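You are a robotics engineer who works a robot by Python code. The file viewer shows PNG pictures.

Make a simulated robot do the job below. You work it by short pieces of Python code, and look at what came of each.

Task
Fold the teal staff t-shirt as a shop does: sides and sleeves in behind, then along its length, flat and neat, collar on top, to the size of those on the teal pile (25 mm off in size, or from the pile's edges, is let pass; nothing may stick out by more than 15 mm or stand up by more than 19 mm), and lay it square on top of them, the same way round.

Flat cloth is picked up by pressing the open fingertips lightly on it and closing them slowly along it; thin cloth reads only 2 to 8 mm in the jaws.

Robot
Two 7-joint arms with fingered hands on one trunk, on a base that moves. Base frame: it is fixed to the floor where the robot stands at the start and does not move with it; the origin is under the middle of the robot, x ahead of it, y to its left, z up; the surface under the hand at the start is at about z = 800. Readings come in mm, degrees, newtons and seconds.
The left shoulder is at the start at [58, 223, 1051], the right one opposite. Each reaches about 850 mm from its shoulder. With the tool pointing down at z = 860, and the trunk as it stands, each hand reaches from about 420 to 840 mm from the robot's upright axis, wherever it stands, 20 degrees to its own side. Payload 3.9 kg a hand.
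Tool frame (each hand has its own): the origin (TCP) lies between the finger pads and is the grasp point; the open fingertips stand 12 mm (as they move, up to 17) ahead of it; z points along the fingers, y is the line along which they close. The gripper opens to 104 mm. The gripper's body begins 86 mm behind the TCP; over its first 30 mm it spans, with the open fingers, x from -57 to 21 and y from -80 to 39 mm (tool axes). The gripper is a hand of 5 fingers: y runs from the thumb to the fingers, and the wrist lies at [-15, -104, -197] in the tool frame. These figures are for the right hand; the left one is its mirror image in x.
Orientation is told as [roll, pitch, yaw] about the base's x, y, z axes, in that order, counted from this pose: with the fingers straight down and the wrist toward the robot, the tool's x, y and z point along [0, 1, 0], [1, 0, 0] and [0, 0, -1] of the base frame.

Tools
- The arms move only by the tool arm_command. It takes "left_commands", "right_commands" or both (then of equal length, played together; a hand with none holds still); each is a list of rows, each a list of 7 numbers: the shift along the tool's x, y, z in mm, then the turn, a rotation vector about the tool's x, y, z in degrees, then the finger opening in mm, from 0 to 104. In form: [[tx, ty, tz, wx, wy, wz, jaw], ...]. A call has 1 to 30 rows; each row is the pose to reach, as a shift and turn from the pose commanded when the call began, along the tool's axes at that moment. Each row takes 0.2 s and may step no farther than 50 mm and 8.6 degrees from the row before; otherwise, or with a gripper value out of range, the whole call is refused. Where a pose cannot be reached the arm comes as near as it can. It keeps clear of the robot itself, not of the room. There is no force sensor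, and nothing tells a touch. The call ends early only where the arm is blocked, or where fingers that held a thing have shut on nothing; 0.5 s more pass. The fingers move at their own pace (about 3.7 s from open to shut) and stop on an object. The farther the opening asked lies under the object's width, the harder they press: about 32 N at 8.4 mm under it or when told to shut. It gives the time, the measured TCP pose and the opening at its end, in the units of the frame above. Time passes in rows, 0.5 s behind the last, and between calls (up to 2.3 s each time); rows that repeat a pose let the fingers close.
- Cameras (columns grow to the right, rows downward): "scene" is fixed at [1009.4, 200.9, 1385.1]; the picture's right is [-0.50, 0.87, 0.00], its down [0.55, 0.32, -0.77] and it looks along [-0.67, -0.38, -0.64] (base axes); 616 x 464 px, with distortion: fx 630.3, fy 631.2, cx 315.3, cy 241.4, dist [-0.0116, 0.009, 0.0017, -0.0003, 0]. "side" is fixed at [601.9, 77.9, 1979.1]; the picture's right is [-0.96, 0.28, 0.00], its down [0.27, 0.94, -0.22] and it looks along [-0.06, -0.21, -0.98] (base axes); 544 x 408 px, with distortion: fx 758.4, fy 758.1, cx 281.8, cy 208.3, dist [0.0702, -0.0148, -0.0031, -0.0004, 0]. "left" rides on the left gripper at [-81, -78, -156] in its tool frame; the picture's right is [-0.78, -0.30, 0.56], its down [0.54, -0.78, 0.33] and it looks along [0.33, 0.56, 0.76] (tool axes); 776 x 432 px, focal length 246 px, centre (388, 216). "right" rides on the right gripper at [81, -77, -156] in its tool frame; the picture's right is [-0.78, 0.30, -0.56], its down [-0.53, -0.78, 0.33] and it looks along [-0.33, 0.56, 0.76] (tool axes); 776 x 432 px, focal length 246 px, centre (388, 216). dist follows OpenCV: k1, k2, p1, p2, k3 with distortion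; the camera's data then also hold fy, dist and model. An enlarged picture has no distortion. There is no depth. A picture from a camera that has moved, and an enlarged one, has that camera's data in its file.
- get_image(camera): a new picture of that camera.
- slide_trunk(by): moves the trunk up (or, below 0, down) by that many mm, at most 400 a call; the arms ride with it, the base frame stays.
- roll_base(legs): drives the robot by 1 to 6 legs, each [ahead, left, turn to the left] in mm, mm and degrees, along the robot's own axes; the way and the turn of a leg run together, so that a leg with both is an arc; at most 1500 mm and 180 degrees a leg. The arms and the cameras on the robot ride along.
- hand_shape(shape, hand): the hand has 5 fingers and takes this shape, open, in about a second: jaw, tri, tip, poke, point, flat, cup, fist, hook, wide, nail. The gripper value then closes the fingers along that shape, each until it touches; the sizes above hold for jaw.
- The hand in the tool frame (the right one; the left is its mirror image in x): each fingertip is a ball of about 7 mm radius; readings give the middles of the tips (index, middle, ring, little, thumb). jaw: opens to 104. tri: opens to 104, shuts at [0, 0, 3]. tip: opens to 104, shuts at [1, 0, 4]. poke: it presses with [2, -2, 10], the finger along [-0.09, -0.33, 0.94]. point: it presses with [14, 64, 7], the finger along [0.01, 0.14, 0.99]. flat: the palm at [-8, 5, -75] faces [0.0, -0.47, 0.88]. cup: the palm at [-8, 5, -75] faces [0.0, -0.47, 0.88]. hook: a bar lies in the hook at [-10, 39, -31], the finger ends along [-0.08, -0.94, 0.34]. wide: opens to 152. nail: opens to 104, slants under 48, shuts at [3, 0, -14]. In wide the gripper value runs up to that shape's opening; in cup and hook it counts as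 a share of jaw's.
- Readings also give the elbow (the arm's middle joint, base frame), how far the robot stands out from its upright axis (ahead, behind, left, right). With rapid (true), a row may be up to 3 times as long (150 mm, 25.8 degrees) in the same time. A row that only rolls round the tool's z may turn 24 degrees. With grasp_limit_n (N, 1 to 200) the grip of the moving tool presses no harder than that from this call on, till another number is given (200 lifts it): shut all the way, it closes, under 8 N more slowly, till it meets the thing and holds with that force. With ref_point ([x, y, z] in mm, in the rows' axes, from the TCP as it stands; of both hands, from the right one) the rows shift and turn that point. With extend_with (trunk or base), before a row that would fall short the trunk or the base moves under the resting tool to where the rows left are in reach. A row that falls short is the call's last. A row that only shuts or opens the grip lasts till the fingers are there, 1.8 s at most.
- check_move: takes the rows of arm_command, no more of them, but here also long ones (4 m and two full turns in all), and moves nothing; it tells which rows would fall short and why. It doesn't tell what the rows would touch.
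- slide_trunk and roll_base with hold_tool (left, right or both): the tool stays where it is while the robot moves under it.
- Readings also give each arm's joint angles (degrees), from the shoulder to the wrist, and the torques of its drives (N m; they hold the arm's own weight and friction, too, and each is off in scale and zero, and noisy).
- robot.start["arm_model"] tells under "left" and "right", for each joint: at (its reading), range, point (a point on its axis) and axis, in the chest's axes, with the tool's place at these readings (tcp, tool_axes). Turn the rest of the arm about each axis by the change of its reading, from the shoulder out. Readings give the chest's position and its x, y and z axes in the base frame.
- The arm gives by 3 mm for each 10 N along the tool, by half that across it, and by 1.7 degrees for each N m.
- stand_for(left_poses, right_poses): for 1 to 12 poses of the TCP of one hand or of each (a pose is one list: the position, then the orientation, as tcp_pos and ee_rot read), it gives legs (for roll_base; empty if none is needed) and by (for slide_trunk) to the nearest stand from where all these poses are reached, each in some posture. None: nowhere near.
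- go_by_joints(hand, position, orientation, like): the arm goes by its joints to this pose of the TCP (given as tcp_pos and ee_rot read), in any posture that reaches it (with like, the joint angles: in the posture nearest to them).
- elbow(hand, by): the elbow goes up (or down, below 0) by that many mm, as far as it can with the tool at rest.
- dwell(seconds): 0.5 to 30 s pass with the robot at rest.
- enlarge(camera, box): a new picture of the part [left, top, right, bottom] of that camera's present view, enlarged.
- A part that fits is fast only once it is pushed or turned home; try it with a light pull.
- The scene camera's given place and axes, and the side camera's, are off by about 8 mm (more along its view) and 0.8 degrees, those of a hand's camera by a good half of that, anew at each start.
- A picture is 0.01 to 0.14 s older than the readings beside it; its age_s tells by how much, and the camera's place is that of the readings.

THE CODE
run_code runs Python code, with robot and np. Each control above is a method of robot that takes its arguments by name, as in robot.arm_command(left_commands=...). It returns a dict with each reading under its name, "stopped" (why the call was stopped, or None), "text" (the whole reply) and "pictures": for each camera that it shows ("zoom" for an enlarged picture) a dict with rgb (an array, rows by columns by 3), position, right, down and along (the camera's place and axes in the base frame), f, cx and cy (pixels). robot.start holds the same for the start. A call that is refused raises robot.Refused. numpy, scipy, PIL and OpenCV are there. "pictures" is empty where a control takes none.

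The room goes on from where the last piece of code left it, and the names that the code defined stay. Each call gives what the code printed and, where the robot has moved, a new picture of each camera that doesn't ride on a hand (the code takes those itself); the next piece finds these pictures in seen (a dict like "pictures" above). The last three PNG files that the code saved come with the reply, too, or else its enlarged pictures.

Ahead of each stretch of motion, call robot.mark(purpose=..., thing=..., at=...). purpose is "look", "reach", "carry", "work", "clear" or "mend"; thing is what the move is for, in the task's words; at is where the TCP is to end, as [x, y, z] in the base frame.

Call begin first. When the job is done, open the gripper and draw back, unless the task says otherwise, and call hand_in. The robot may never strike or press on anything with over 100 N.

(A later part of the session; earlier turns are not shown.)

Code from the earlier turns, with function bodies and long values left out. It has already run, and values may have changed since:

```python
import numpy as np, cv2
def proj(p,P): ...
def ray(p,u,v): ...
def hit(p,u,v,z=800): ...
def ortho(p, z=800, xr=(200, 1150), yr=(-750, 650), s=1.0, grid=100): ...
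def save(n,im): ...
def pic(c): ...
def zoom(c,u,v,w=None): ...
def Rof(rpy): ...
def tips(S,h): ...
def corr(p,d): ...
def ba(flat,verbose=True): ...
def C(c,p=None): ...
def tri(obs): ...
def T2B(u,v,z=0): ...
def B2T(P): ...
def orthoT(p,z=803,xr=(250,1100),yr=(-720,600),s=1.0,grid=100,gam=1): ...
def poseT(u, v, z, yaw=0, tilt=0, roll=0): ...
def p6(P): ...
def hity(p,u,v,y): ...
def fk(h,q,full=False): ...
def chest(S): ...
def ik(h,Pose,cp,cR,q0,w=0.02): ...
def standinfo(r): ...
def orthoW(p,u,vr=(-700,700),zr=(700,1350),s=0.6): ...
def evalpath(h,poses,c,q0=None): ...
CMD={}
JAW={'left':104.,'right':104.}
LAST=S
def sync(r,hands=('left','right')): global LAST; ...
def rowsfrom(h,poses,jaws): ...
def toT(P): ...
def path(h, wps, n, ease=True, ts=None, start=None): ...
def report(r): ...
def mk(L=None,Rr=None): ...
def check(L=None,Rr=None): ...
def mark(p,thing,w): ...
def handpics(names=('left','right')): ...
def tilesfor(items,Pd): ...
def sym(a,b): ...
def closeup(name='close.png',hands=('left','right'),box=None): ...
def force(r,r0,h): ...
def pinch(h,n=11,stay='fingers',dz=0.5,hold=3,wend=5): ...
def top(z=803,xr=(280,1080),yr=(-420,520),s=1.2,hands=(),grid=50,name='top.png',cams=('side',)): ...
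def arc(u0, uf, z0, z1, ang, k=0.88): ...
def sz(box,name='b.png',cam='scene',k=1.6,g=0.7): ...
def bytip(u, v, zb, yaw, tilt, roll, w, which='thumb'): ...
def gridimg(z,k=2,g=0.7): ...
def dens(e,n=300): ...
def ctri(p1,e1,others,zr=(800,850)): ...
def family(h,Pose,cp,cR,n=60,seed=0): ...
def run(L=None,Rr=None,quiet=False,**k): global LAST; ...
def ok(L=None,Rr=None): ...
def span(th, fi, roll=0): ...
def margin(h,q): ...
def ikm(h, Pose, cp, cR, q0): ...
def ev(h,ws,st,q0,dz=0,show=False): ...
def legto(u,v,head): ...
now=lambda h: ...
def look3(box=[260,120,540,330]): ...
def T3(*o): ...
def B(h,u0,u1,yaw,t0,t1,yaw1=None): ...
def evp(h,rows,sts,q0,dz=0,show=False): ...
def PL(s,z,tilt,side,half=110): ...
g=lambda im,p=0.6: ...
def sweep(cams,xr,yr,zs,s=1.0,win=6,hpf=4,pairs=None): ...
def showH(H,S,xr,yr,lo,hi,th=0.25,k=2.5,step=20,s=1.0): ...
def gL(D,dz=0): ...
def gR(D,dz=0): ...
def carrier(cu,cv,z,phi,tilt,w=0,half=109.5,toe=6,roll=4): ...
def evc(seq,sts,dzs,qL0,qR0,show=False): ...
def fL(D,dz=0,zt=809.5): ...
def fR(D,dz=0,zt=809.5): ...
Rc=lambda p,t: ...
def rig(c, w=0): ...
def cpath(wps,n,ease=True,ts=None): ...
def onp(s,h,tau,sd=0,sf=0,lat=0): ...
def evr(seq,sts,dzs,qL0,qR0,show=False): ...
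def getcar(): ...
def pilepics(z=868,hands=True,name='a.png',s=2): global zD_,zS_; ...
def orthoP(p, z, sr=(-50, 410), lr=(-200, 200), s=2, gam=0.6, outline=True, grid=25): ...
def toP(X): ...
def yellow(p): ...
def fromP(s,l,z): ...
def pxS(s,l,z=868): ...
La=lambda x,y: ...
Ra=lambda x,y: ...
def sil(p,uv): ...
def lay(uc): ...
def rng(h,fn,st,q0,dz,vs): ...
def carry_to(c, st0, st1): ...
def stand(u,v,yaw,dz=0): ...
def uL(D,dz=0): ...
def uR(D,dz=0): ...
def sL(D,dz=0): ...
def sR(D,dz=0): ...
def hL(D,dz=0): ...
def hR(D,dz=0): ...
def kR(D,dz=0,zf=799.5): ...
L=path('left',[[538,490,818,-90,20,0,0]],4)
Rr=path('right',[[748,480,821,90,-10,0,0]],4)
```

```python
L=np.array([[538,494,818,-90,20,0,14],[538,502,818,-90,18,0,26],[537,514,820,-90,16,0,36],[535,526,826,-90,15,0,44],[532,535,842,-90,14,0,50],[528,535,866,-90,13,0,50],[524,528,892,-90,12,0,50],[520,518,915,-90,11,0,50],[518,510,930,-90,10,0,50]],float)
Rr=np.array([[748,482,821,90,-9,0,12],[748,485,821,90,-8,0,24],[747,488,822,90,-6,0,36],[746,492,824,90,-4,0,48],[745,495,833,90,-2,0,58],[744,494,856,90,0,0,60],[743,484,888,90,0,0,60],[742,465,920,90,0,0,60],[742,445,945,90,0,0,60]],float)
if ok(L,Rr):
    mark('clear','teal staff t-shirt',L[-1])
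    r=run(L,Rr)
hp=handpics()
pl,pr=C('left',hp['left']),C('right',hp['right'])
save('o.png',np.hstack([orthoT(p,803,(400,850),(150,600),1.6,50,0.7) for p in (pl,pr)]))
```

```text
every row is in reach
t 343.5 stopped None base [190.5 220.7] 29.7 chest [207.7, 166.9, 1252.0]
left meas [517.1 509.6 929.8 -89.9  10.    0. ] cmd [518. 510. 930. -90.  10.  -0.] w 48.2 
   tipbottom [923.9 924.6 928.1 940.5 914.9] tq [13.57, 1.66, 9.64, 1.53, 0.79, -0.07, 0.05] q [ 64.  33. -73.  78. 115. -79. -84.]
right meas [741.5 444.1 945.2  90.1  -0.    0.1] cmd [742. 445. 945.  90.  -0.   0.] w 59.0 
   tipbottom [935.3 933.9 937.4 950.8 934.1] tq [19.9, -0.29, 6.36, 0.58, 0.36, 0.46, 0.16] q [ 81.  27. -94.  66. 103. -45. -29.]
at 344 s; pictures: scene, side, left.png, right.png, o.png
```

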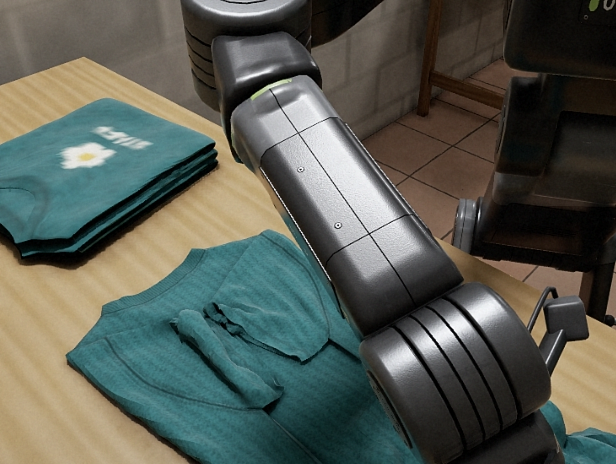

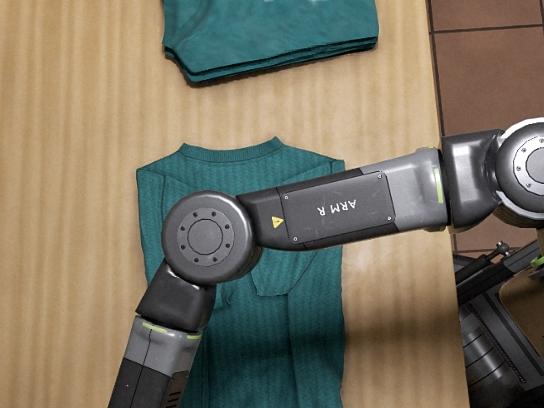

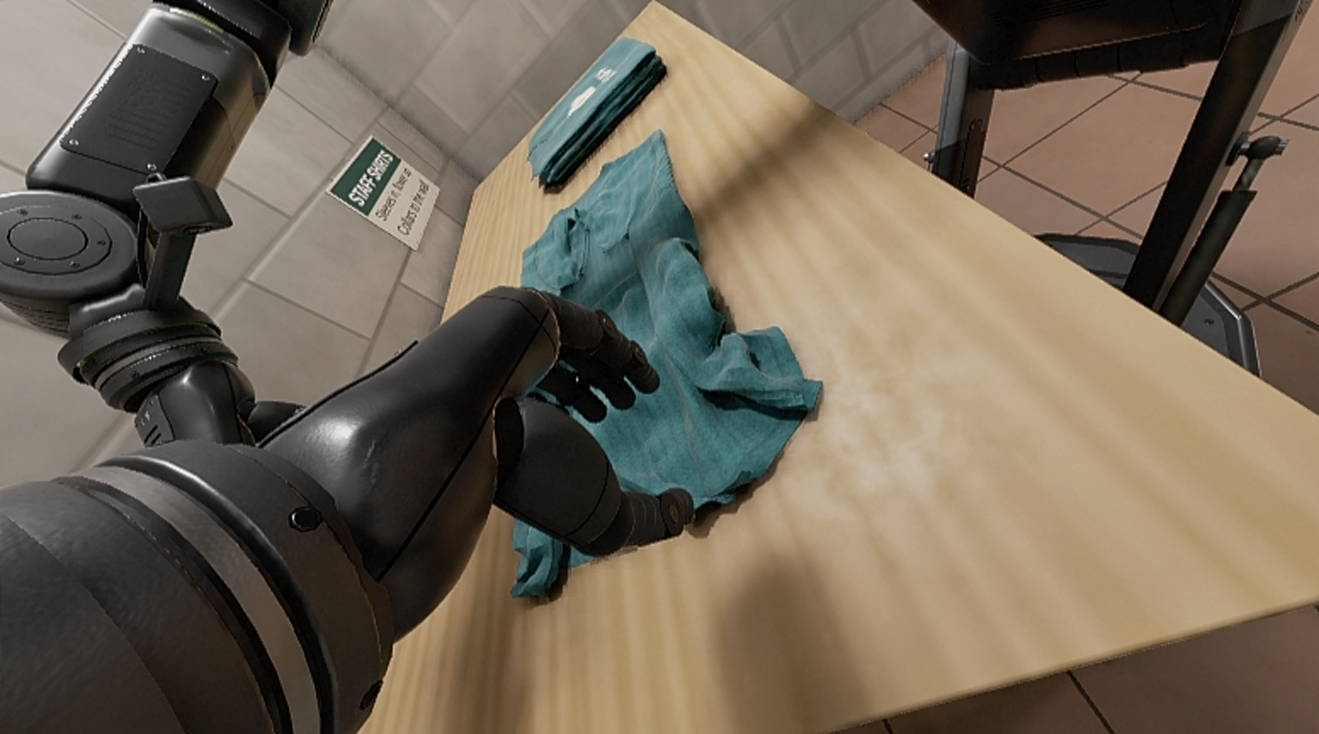

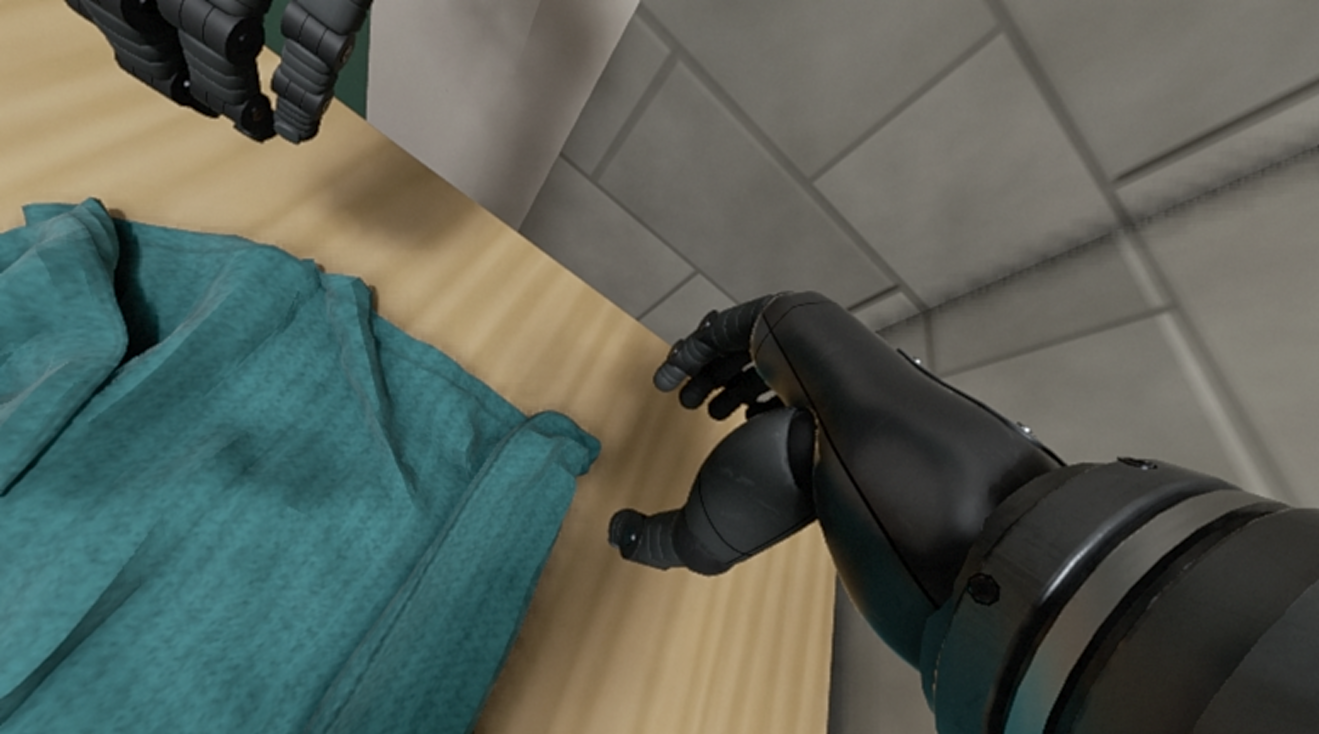

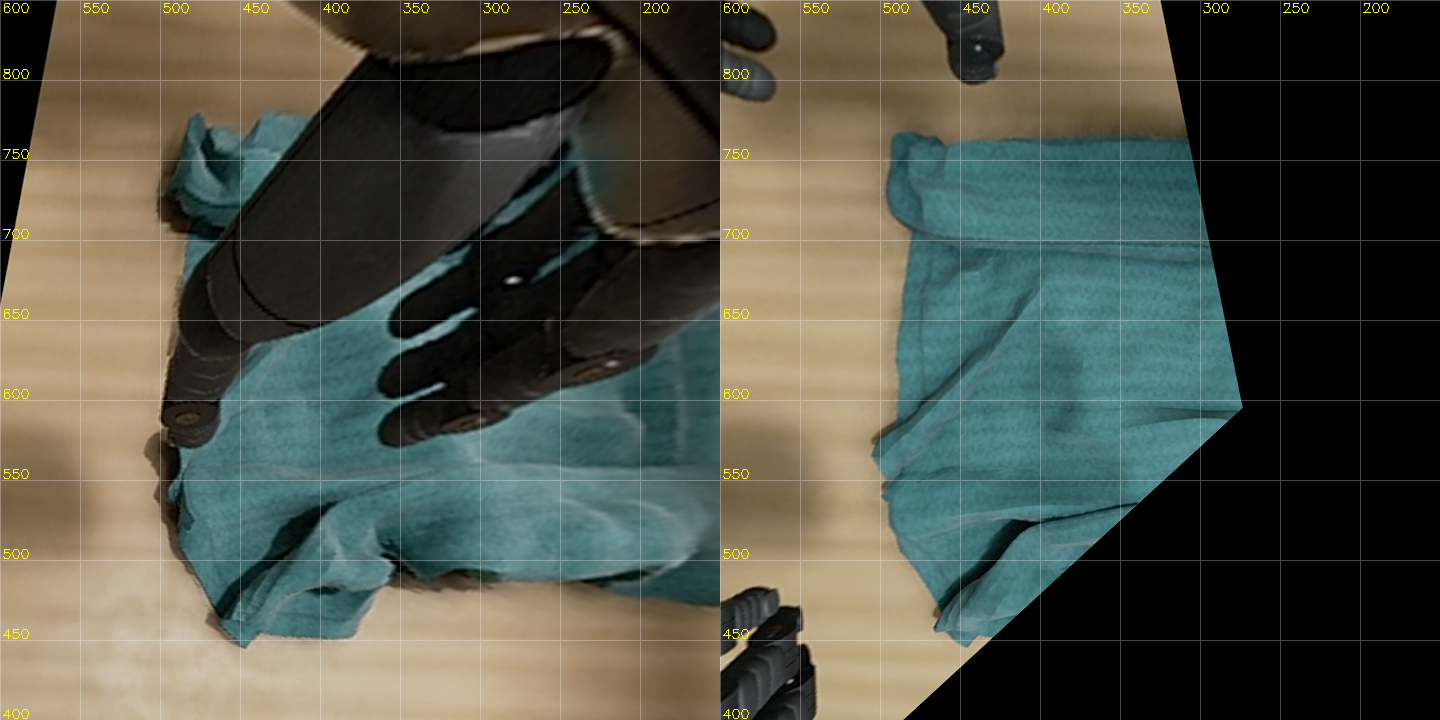

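```python
z1=robot.enlarge(camera='left',box=[360,130,520,330])['pictures']['zoom']
save('a.png',cv2.resize(g(z1['rgb'],0.7),None,fx=2,fy=2,interpolation=cv2.INTER_CUBIC))
z2=robot.enlarge(camera='right',box=[0,90,380,330])['pictures']['zoom']
save('b.png',cv2.resize(g(z2['rgb'],0.7),None,fx=1.8,fy=1.8,interpolation=cv2.INTER_CUBIC))
z3=robot.enlarge(camera='left',box=[280,280,440,380])['pictures']['zoom']
save('c.png',cv2.resize(g(z3['rgb'],0.7),None,fx=1.5,fy=1.5,interpolation=cv2.INTER_CUBIC))
print(z1['rgb'].shape,z2['rgb'].shape)
```

```text
(432, 776, 3) (432, 776, 3)
at 344 s; pictures: a.png, b.png, c.png
```

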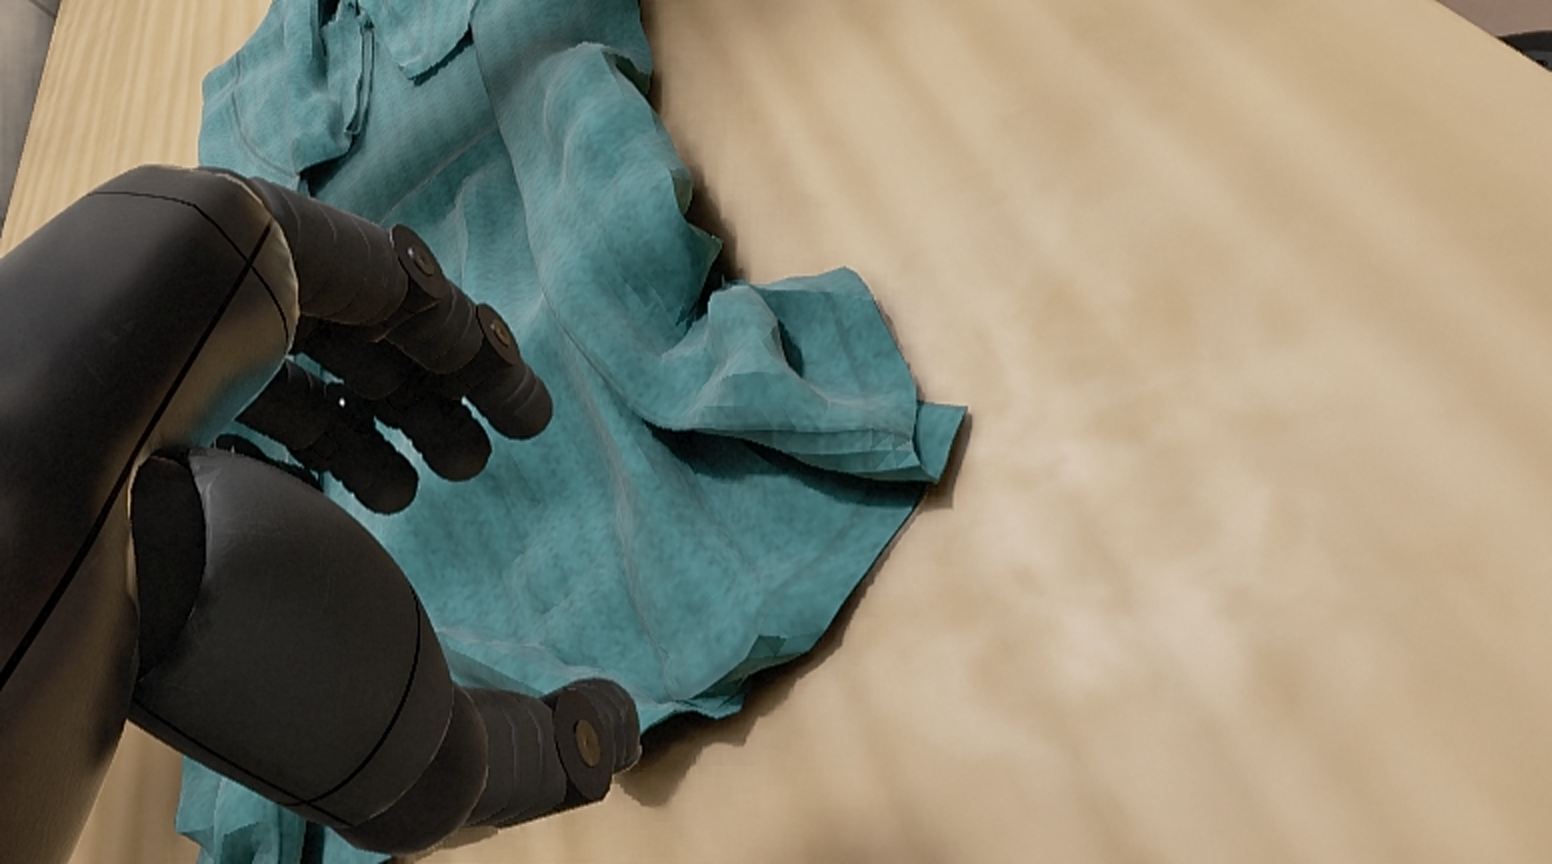

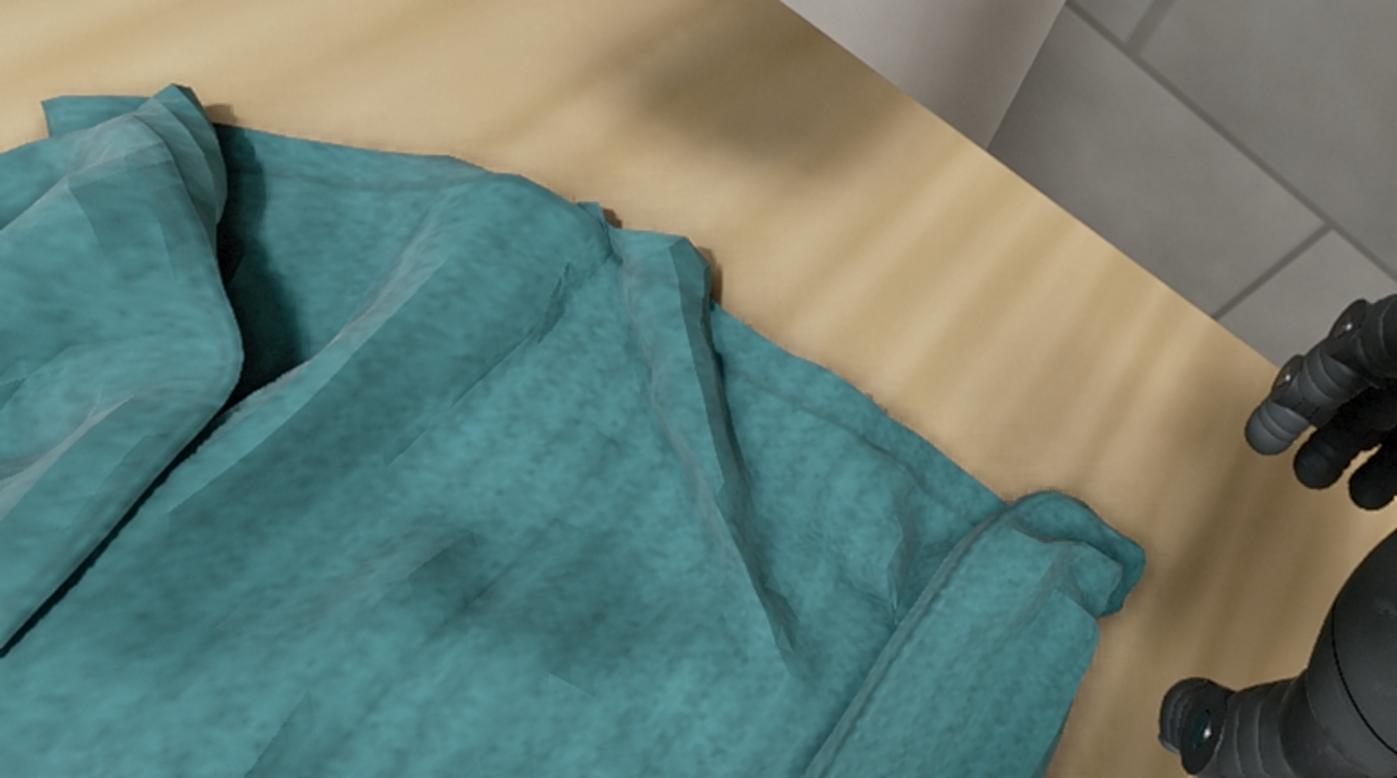

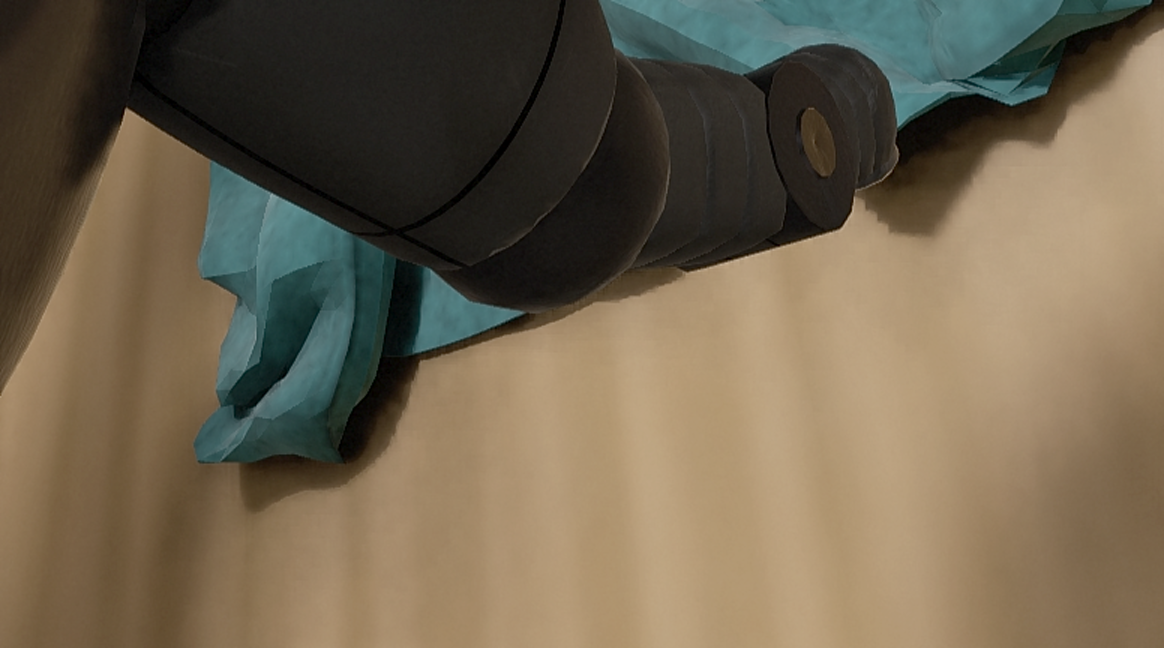

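```python
Z1,Z2=C('left',z1),C('right',z2)
print('base corner',T3((Z1,(967,407),2),(Z2,(43,101),1.8)))
print('flap tip',T3((Z1,(937,483),2),(Z2,(180,85),1.8)))
print('seam knee',T3((Z1,(655,428),2),(Z2,(240,365),1.8)))
print('hem notch',T3((Z1,(742,712),2),(Z2,(597,203),1.8)))
for nm,q in dict(P3=(850,268),P4=(915,400),P5=(755,283),P6=(700,310),P7=(722,245),P8=(690,190),P9=(652,85),P10=(600,45),hump=(735,287),seam=(545,290),seam2=(500,130),hem=(810,650)).items():
    print(nm,[B2T(hit(Z1,q[0]/2,q[1]/2,z)).round() for z in (801,815,830)])
sz([440,330,616,464],'b.png','scene',1.5)
sz([200,270,400,408],'c.png','side',1.8)
```

```text
base corner (array([444., 446., 800.]), np.float64(0.3))
flap tip (array([460., 466., 807.]), np.float64(3.9))
seam knee (array([527., 408., 820.]), np.float64(2.3))
hem notch (array([539., 498., 803.]), np.float64(4.6))
P3 [array([452., 379., 801.]), array([451., 392., 815.]), array([450., 405., 830.])]
P4 [array([455., 436., 801.]), array([454., 446., 815.]), array([453., 456., 830.])]
P5 [array([482., 361., 801.]), array([479., 375., 815.]), array([476., 389., 830.])]
P6 [array([504., 357., 801.]), array([500., 371., 815.]), array([496., 385., 830.])]
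P7 [array([486., 336., 801.]), array([484., 351., 815.]), array([480., 366., 830.])]
P8 [array([488., 300., 801.]), array([485., 317., 815.]), array([482., 335., 830.])]
P9 [array([483., 229., 801.]), array([481., 249., 815.]), array([478., 271., 830.])]
P10 [array([497., 177., 801.]), array([494., 200., 815.]), array([490., 225., 830.])]
hump [array([489., 358., 801.]), array([486., 371., 815.]), array([483., 386., 830.])]
seam [array([560., 298., 801.]), array([553., 315., 815.]), array([546., 333., 830.])]
seam2 [array([559., 181., 801.]), array([553., 204., 815.]), array([545., 228., 830.])]
hem [array([513., 489., 801.]), array([509., 496., 815.]), array([505., 503., 830.])]
at 344 s; pictures: b.png, c.png
```

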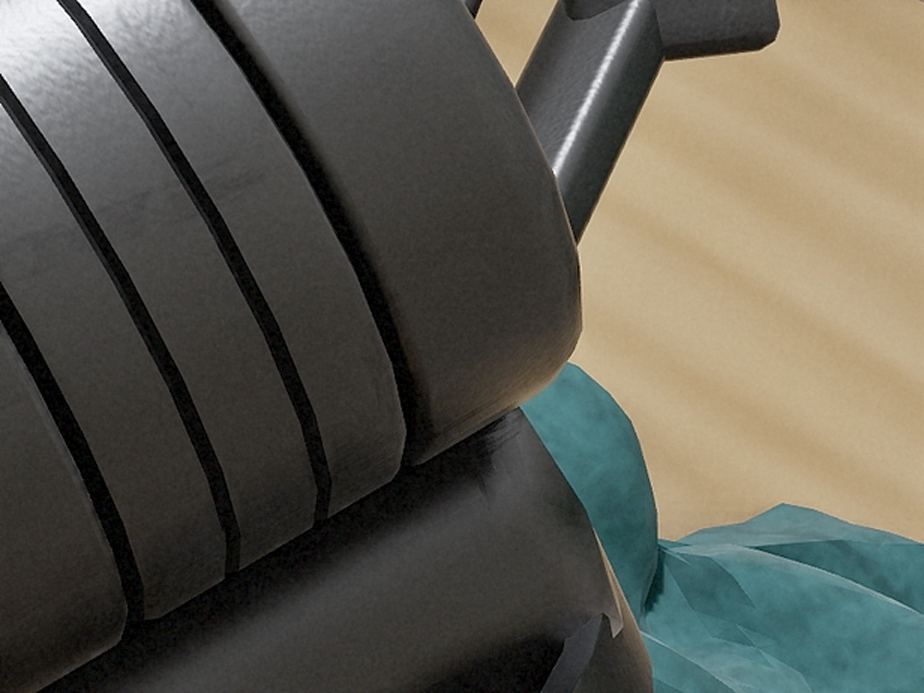

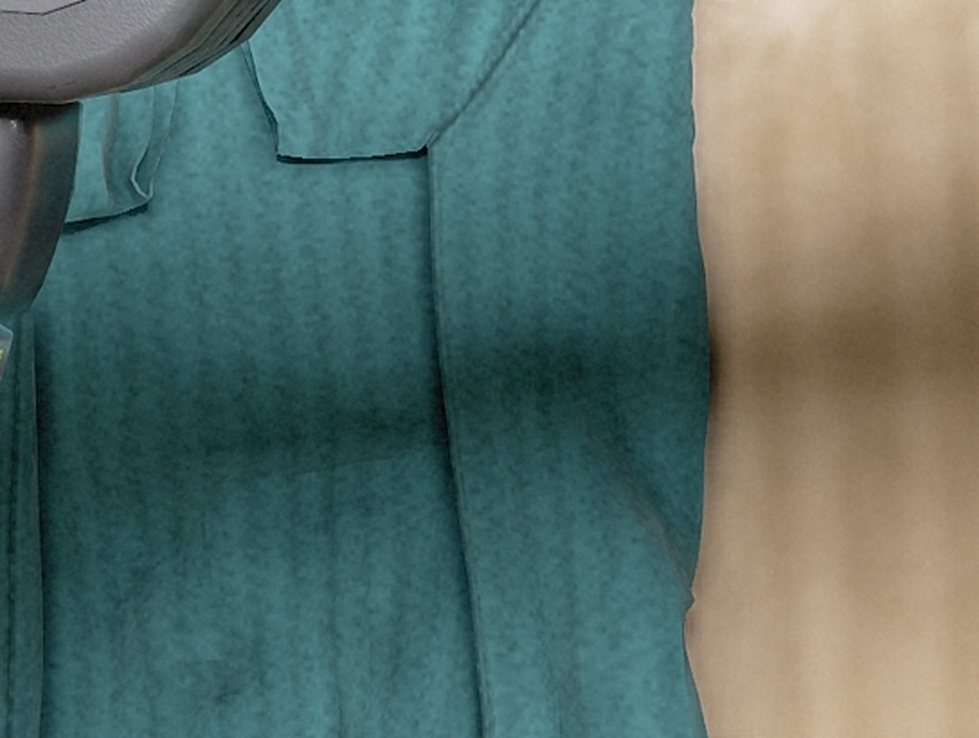

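```python
z4=robot.enlarge(camera='left',box=[395,255,485,305])['pictures']['zoom']
save('a.png',cv2.resize(g(z4['rgb'],0.55),None,fx=1.8,fy=1.8,interpolation=cv2.INTER_CUBIC))
z5=robot.enlarge(camera='left',box=[390,185,500,250])['pictures']['zoom']
save('b.png',cv2.resize(g(z5['rgb'],0.6),None,fx=1.8,fy=1.8,interpolation=cv2.INTER_CUBIC))
z6=robot.enlarge(camera='right',box=[0,105,130,180])['pictures']['zoom']
save('c.png',cv2.resize(g(z6['rgb'],0.6),None,fx=1.6,fy=1.6,interpolation=cv2.INTER_CUBIC))
print(B2T(z4['position']),B2T(z6['position']))
```

```text
[ 435.64641209  613.76937333 1070.8       ] [ 660.33406381  366.40132938 1101.1       ]
at 344 s; pictures: a.png, b.png, c.png
```

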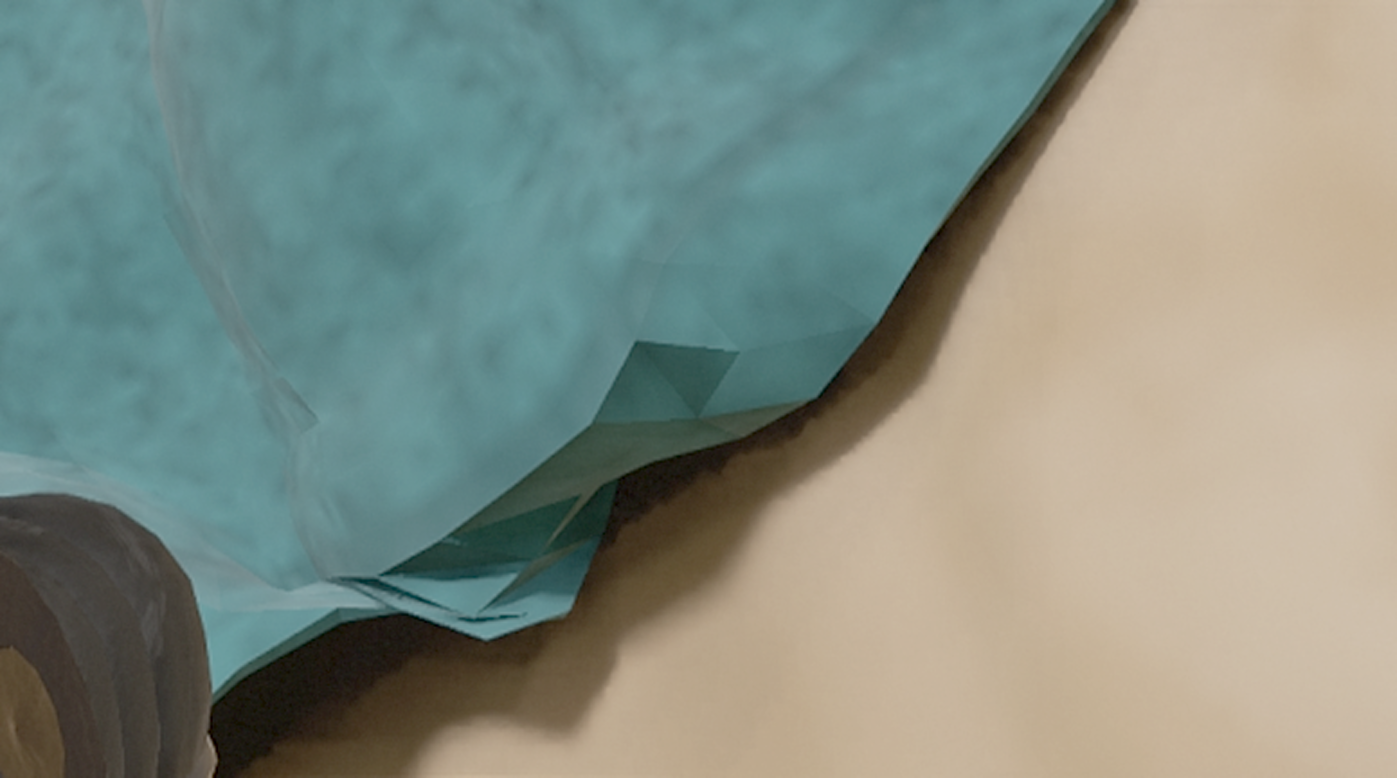

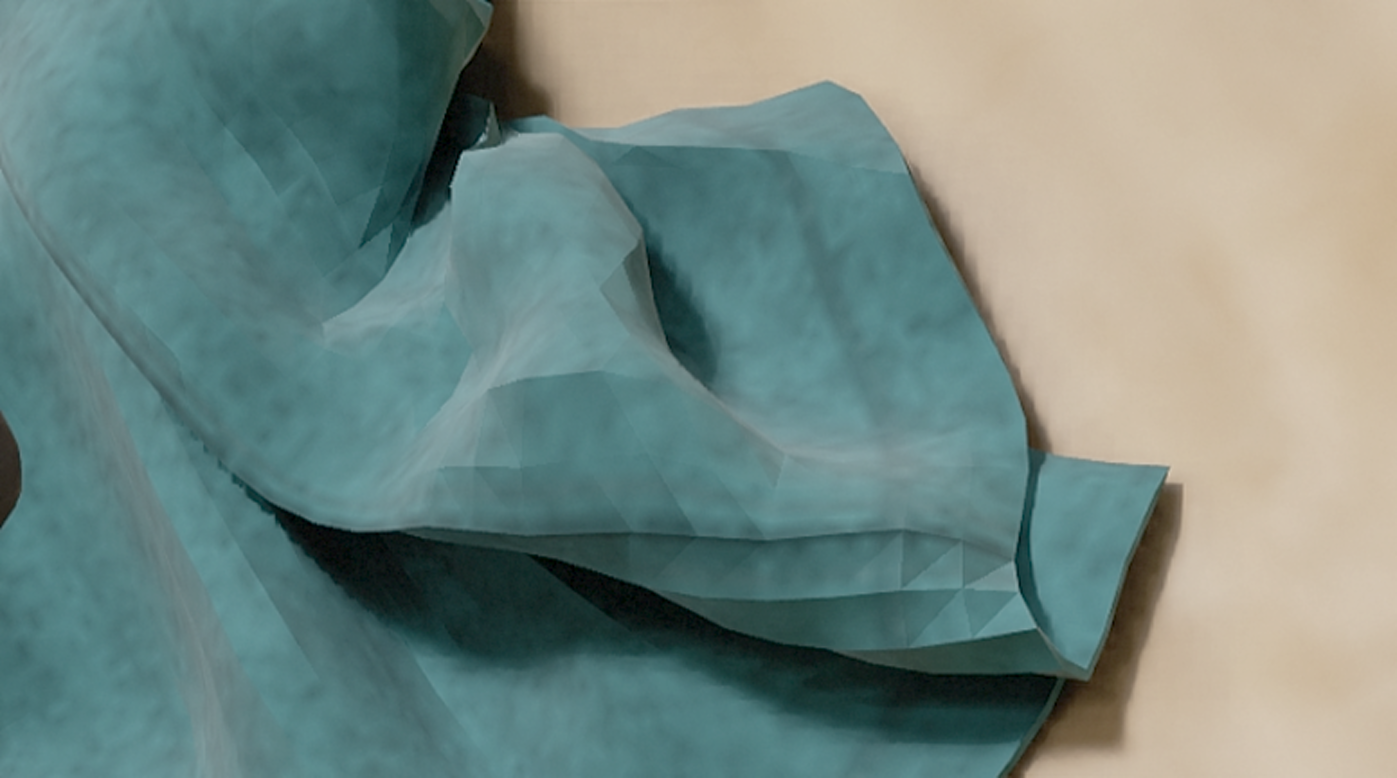

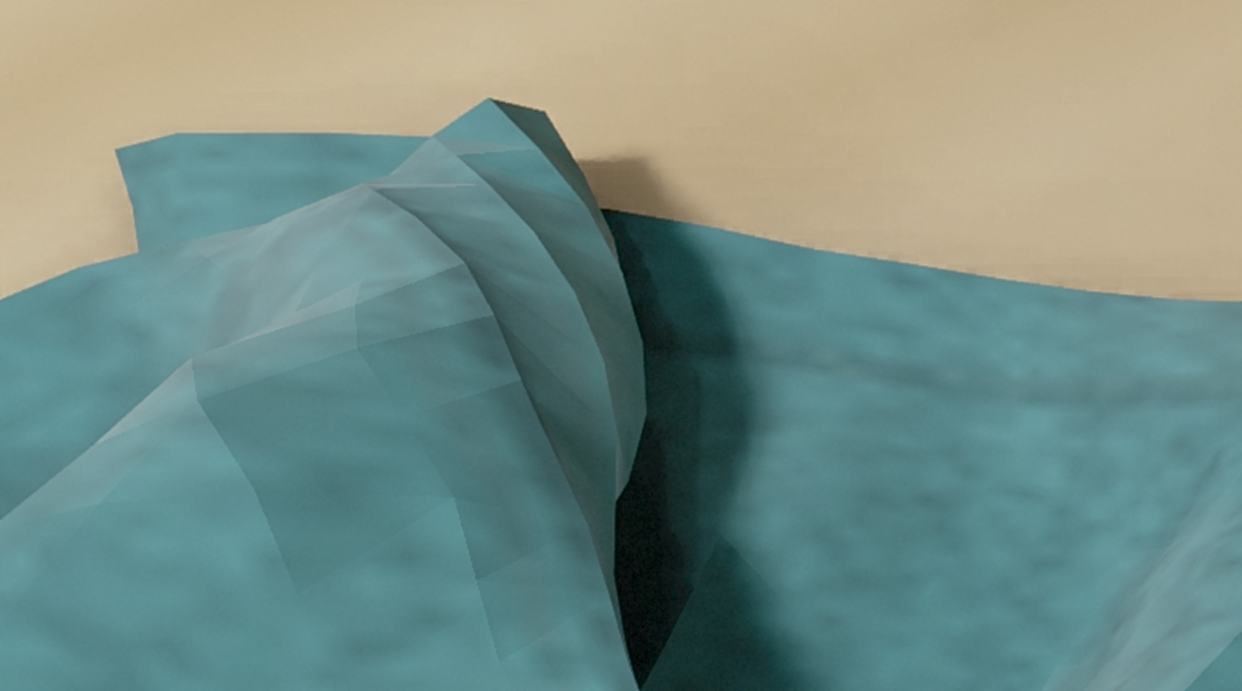

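```python
def tips(h,row):
    P,R=poseT(*row[:6]);w=row[6];k=w/104
    op=np.array([[6,59,3],[-11,59,4],[-28,60,0],[-43,57,-19],[0,-60,2]],float);sh=np.array([[6,7,4],[-11,7,4],[-27,8,0],[-42,10,-12],[0,-8,3]],float)
    t=sh+(op-sh)*k
    if h=='left': t[:,0]*=-1
    return np.array([B2T(P+R@x) for x in t]).round(1)-[0,0,7]
for roll in(-10,0,10):
    w=span([440,393,799],[482,378,803],roll);print(np.round(w,1));print(tips('left',w))
qL=LAST['left_joint angles'];qR=LAST['right_joint angles']
st=(190.5,220.7,29.7)
rows=[[490,460,890,-60,5,0,40],[462,386,810,-20,5,0,30],[470,420,830,-50,10,0,0],[492,470,820,-90,15,0,0]]
print(evp('left',rows,[st]*4,qL,195,True))
```

```text
[460.9 386.1 811.3 -19.7   6.  -10.   29.8]
[[479.5 372.5 804. ]
 [485.4 388.1 800.8]
 [491.9 403.6 802. ]
 [497.1 420.  813.2]
 [439.5 393.2 799.2]]
[460.7 385.6 811.3 -19.7   6.    0.   29.8]
[[479.6 372.5 802.9]
 [485.3 388.5 802.7]
 [491.3 403.6 806.7]
 [495.5 418.1 820.7]
 [439.5 393.2 799.2]]
[460.5 385.1 811.3 -19.7   6.   10.   29.8]
[[479.8 372.7 801.9]
 [485.1 388.6 804.6]
 [490.6 402.9 811.4]
 [493.6 414.9 827.8]
 [439.5 393.1 799.2]]
    [490 460 890 -60   5   0] [ 53.  42. -73. 103.  88. -53. -41.] elbow [ 169.  701. 1101.] wrist [ 461.  541. 1037.]
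    [462 386 810 -20   5   0] [ 18.  31. -59. 116.  20. -56.  17.] elbow [ 97. 602. 979.] wrist [388. 429. 957.]
    [470 420 830 -50  10   0] [ 28.  38. -57. 107.  67. -49. -34.] elbow [ 113.  649. 1018.] wrist [419. 504. 969.]
    [492 470 820 -90  15   0] [ 45.  27. -63.  71. 105. -78. -93.] elbow [ 211.  645. 1047.] wrist [507. 579. 950.]
0/J4:41 0/J4:28 0/J4:37 0/J6:37
at 344 s; pictures: none, as the robot has not moved
```

```python
ptips=tips
def tips(r,h):
    P=np.array(r[h+'_tcp_pos'],float);R=Rof(r[h+'_ee_rot'])
    return np.array([B2T(P+R@np.array(x)) for x in r[h+'_fingertips']])
report(LAST)
pr0=C('right');pl0=C('left')
for q in [(368,110),(520,228),(635,5),(330,95),(268,45),(560,160),(930,300),(1130,200)]:
    d=B2T(ray(pr0,q[0]/1.7,q[1]/1.7));d/=np.linalg.norm(d);print(q,d.round(2),B2T(hit(pr0,q[0]/1.7,q[1]/1.7,0)).round() if d[2]<0 else '', B2T(hit(pr0,q[0]/1.7,q[1]/1.7,800)).round())
print(B2T(pr0['position']))
print([k for k in robot.start.keys()])
S=robot.start['pictures']
save('a.png',np.vstack([S['left']['rgb'],S['right']['rgb']]) if 'left' in S else S['scene']['rgb'])
```

```text
t 343.5 stopped None base [190.5 220.7] 29.7 chest [207.7, 166.9, 1252.0]
left meas [517.1 509.6 929.8 -89.9  10.    0. ] cmd [518. 510. 930. -90.  10.  -0.] w 48.2 
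   tipbottom [923.9 924.6 928.1 940.5 914.9] tq [13.57, 1.66, 9.64, 1.53, 0.79, -0.07, 0.05] q [ 64.  33. -73.  78. 115. -79. -84.]
right meas [741.5 444.1 945.2  90.1  -0.    0.1] cmd [742. 445. 945.  90.  -0.   0.] w 59.0 
   tipbottom [935.3 933.9 937.4 950.8 934.1] tq [19.9, -0.29, 6.36, 0.58, 0.36, 0.46, 0.16] q [ 81.  27. -94.  66. 103. -45. -29.]
(368, 110) [-0.4   0.6  -0.69] [  25. 1331.    0.] [486. 630. 800.]
(520, 228) [-0.1   0.65 -0.75] [ 516. 1314.    0.] [620. 625. 800.]
(635, 5) [-0.14  0.91 -0.38] [ 252. 3025.    0.] [ 548. 1095.  800.]
(330, 95) [-0.44  0.58 -0.69] [ -51. 1293.    0.] [465. 619. 800.]
(268, 45) [-0.52  0.56 -0.65] [-214. 1305.    0.] [420. 623. 800.]
(560, 160) [-0.11  0.76 -0.64] [ 473. 1689.    0.] [608. 728. 800.]
(930, 300) [ 0.62  0.73 -0.29] [3032. 3183.    0.] [1311. 1138.  800.]
(1130, 200) [0.63 0.78 0.  ]  [-127140. -157093.     800.]
[ 659.77961087  364.71437825 1102.61245059]
['stopped', 'text', 'time', 'left_tcp_pos', 'left_ee_rot', 'left_gripper_width', 'left_shape', 'left_fingertips', 'left_joint angles', 'left_joint torques', 'left_elbow', 'right_tcp_pos', 'right_ee_rot', 'right_gripper_width', 'right_shape', 'right_fingertips', 'right_joint angles', 'right_joint torques', 'right_elbow', 'trunk travel left (down, up)', 'robot x, y, heading', 'stands out', 'chest position', 'chest axes', 'pictures', 'arm_model']
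at 344 s; pictures: a.png
```

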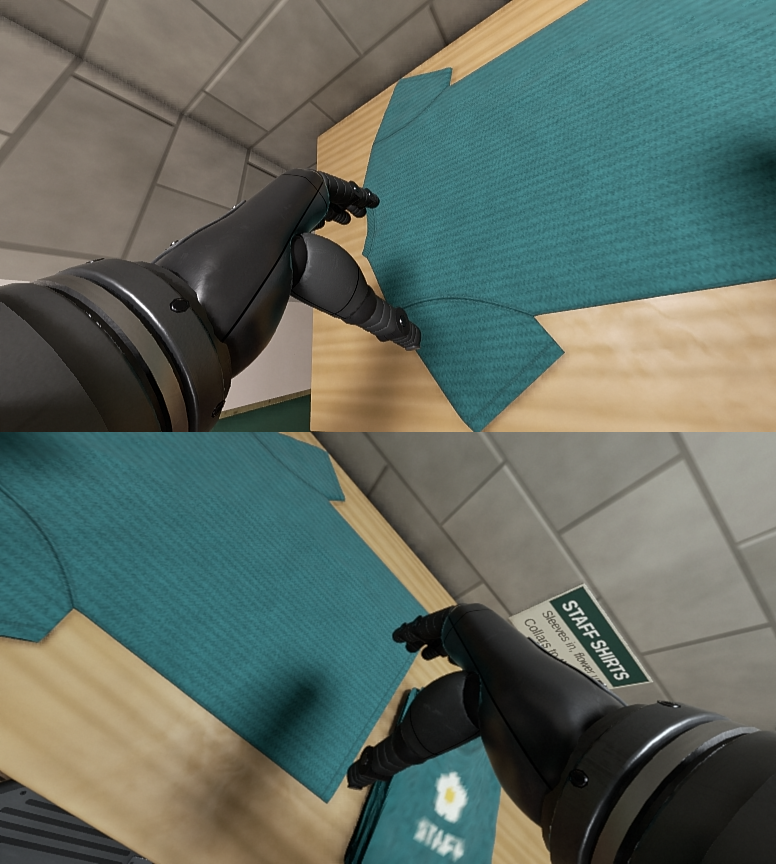

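```python
ps=C('left',S['left'])
def plane(p,a,b):
    n=np.cross(ray(p,*a),ray(p,*b));n/=np.linalg.norm(n);return n,p['position']
def line2(p1,a1,b1,p2,a2,b2):
    n,o=plane(p2,a2,b2);out=[]
    for q in(a1,b1):
        d=ray(p1,*q);t=n@(o-p1['position'])/(n@d);out.append(B2T(p1['position']+t*d).round())
    return out
print(line2(pr0,(372/1.7,5/1.7),(368/1.7,110/1.7),ps,(222,412),(312,390)))
print(line2(pr0,(635/1.7,5/1.7),(520/1.7,228/1.7),ps,(0,280),(50,282)))
z=robot.enlarge(camera='right',box=[150,0,420,150])['pictures']['zoom'];save('a.png',g(z['rgb'],0.6))
```

```text
[array([332., 864., 686.]), array([329., 867., 529.])]
[array([592., 808., 919.]), array([599., 764., 639.])]
at 344 s; pictures: a.png
```

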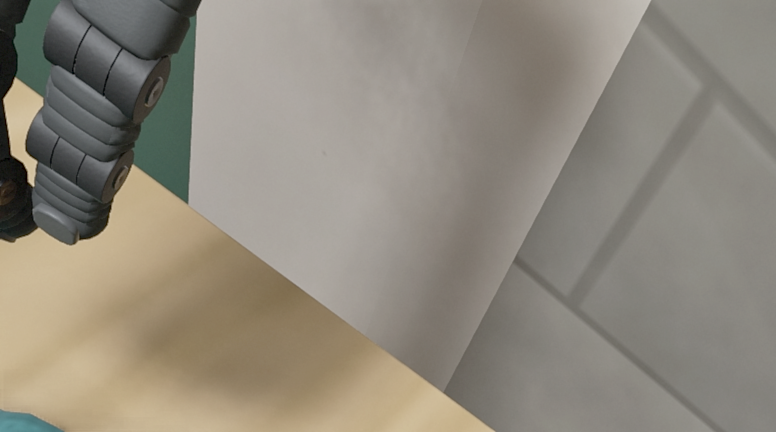

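```python
w0=span([437,395,799],[482,380,803],6)
pre=list(w0);pre[2]+=32
L=path('left',[[490,440,890,-50,8,3,40],pre],11)
print(np.abs(np.diff(L,axis=0)).max(0).round(1))
if ok(L):
    mark('mend','teal staff t-shirt',w0)
    r=run(L)
closeup('close.png',('left',),[330,160,490,290])
hp=handpics(('right',))
pl=C('left');save('o.png',orthoT(pl,803,(400,600),(280,520),4,20,0.7))
```

```text
[ 6.9 14.  10.4  8.1  0.5  0.7  2. ]
every row is in reach
t 346.1 stopped None base [190.5 220.7] 29.7 chest [206.7, 166.1, 1252.4]
left meas [457.9 386.6 843.8 -18.4   5.9   6.1] cmd [459.1 387.3 843.3 -18.4   5.7   6. ] w 32.6 
   tipbottom [834.3 836.2 842.1 856.4 831.8] tq [7.38, 2.06, 6.9, 4.83, -0.34, 0.67, 0.1] q [ 31.  35. -75. 124.  10. -63.  35.]
right meas [741.3 443.9 945.   90.1  -0.    0.1] cmd [742. 445. 945.  90.  -0.   0.] w 59.0 
   tipbottom [935.1 933.7 937.2 950.6 933.9] tq [19.82, -0.43, 6.59, 0.93, 0.29, 0.48, 0.23] q [ 81.  26. -94.  65. 103. -46. -30.]
at 346 s; pictures: scene, side, close.png, right.png, o.png
```

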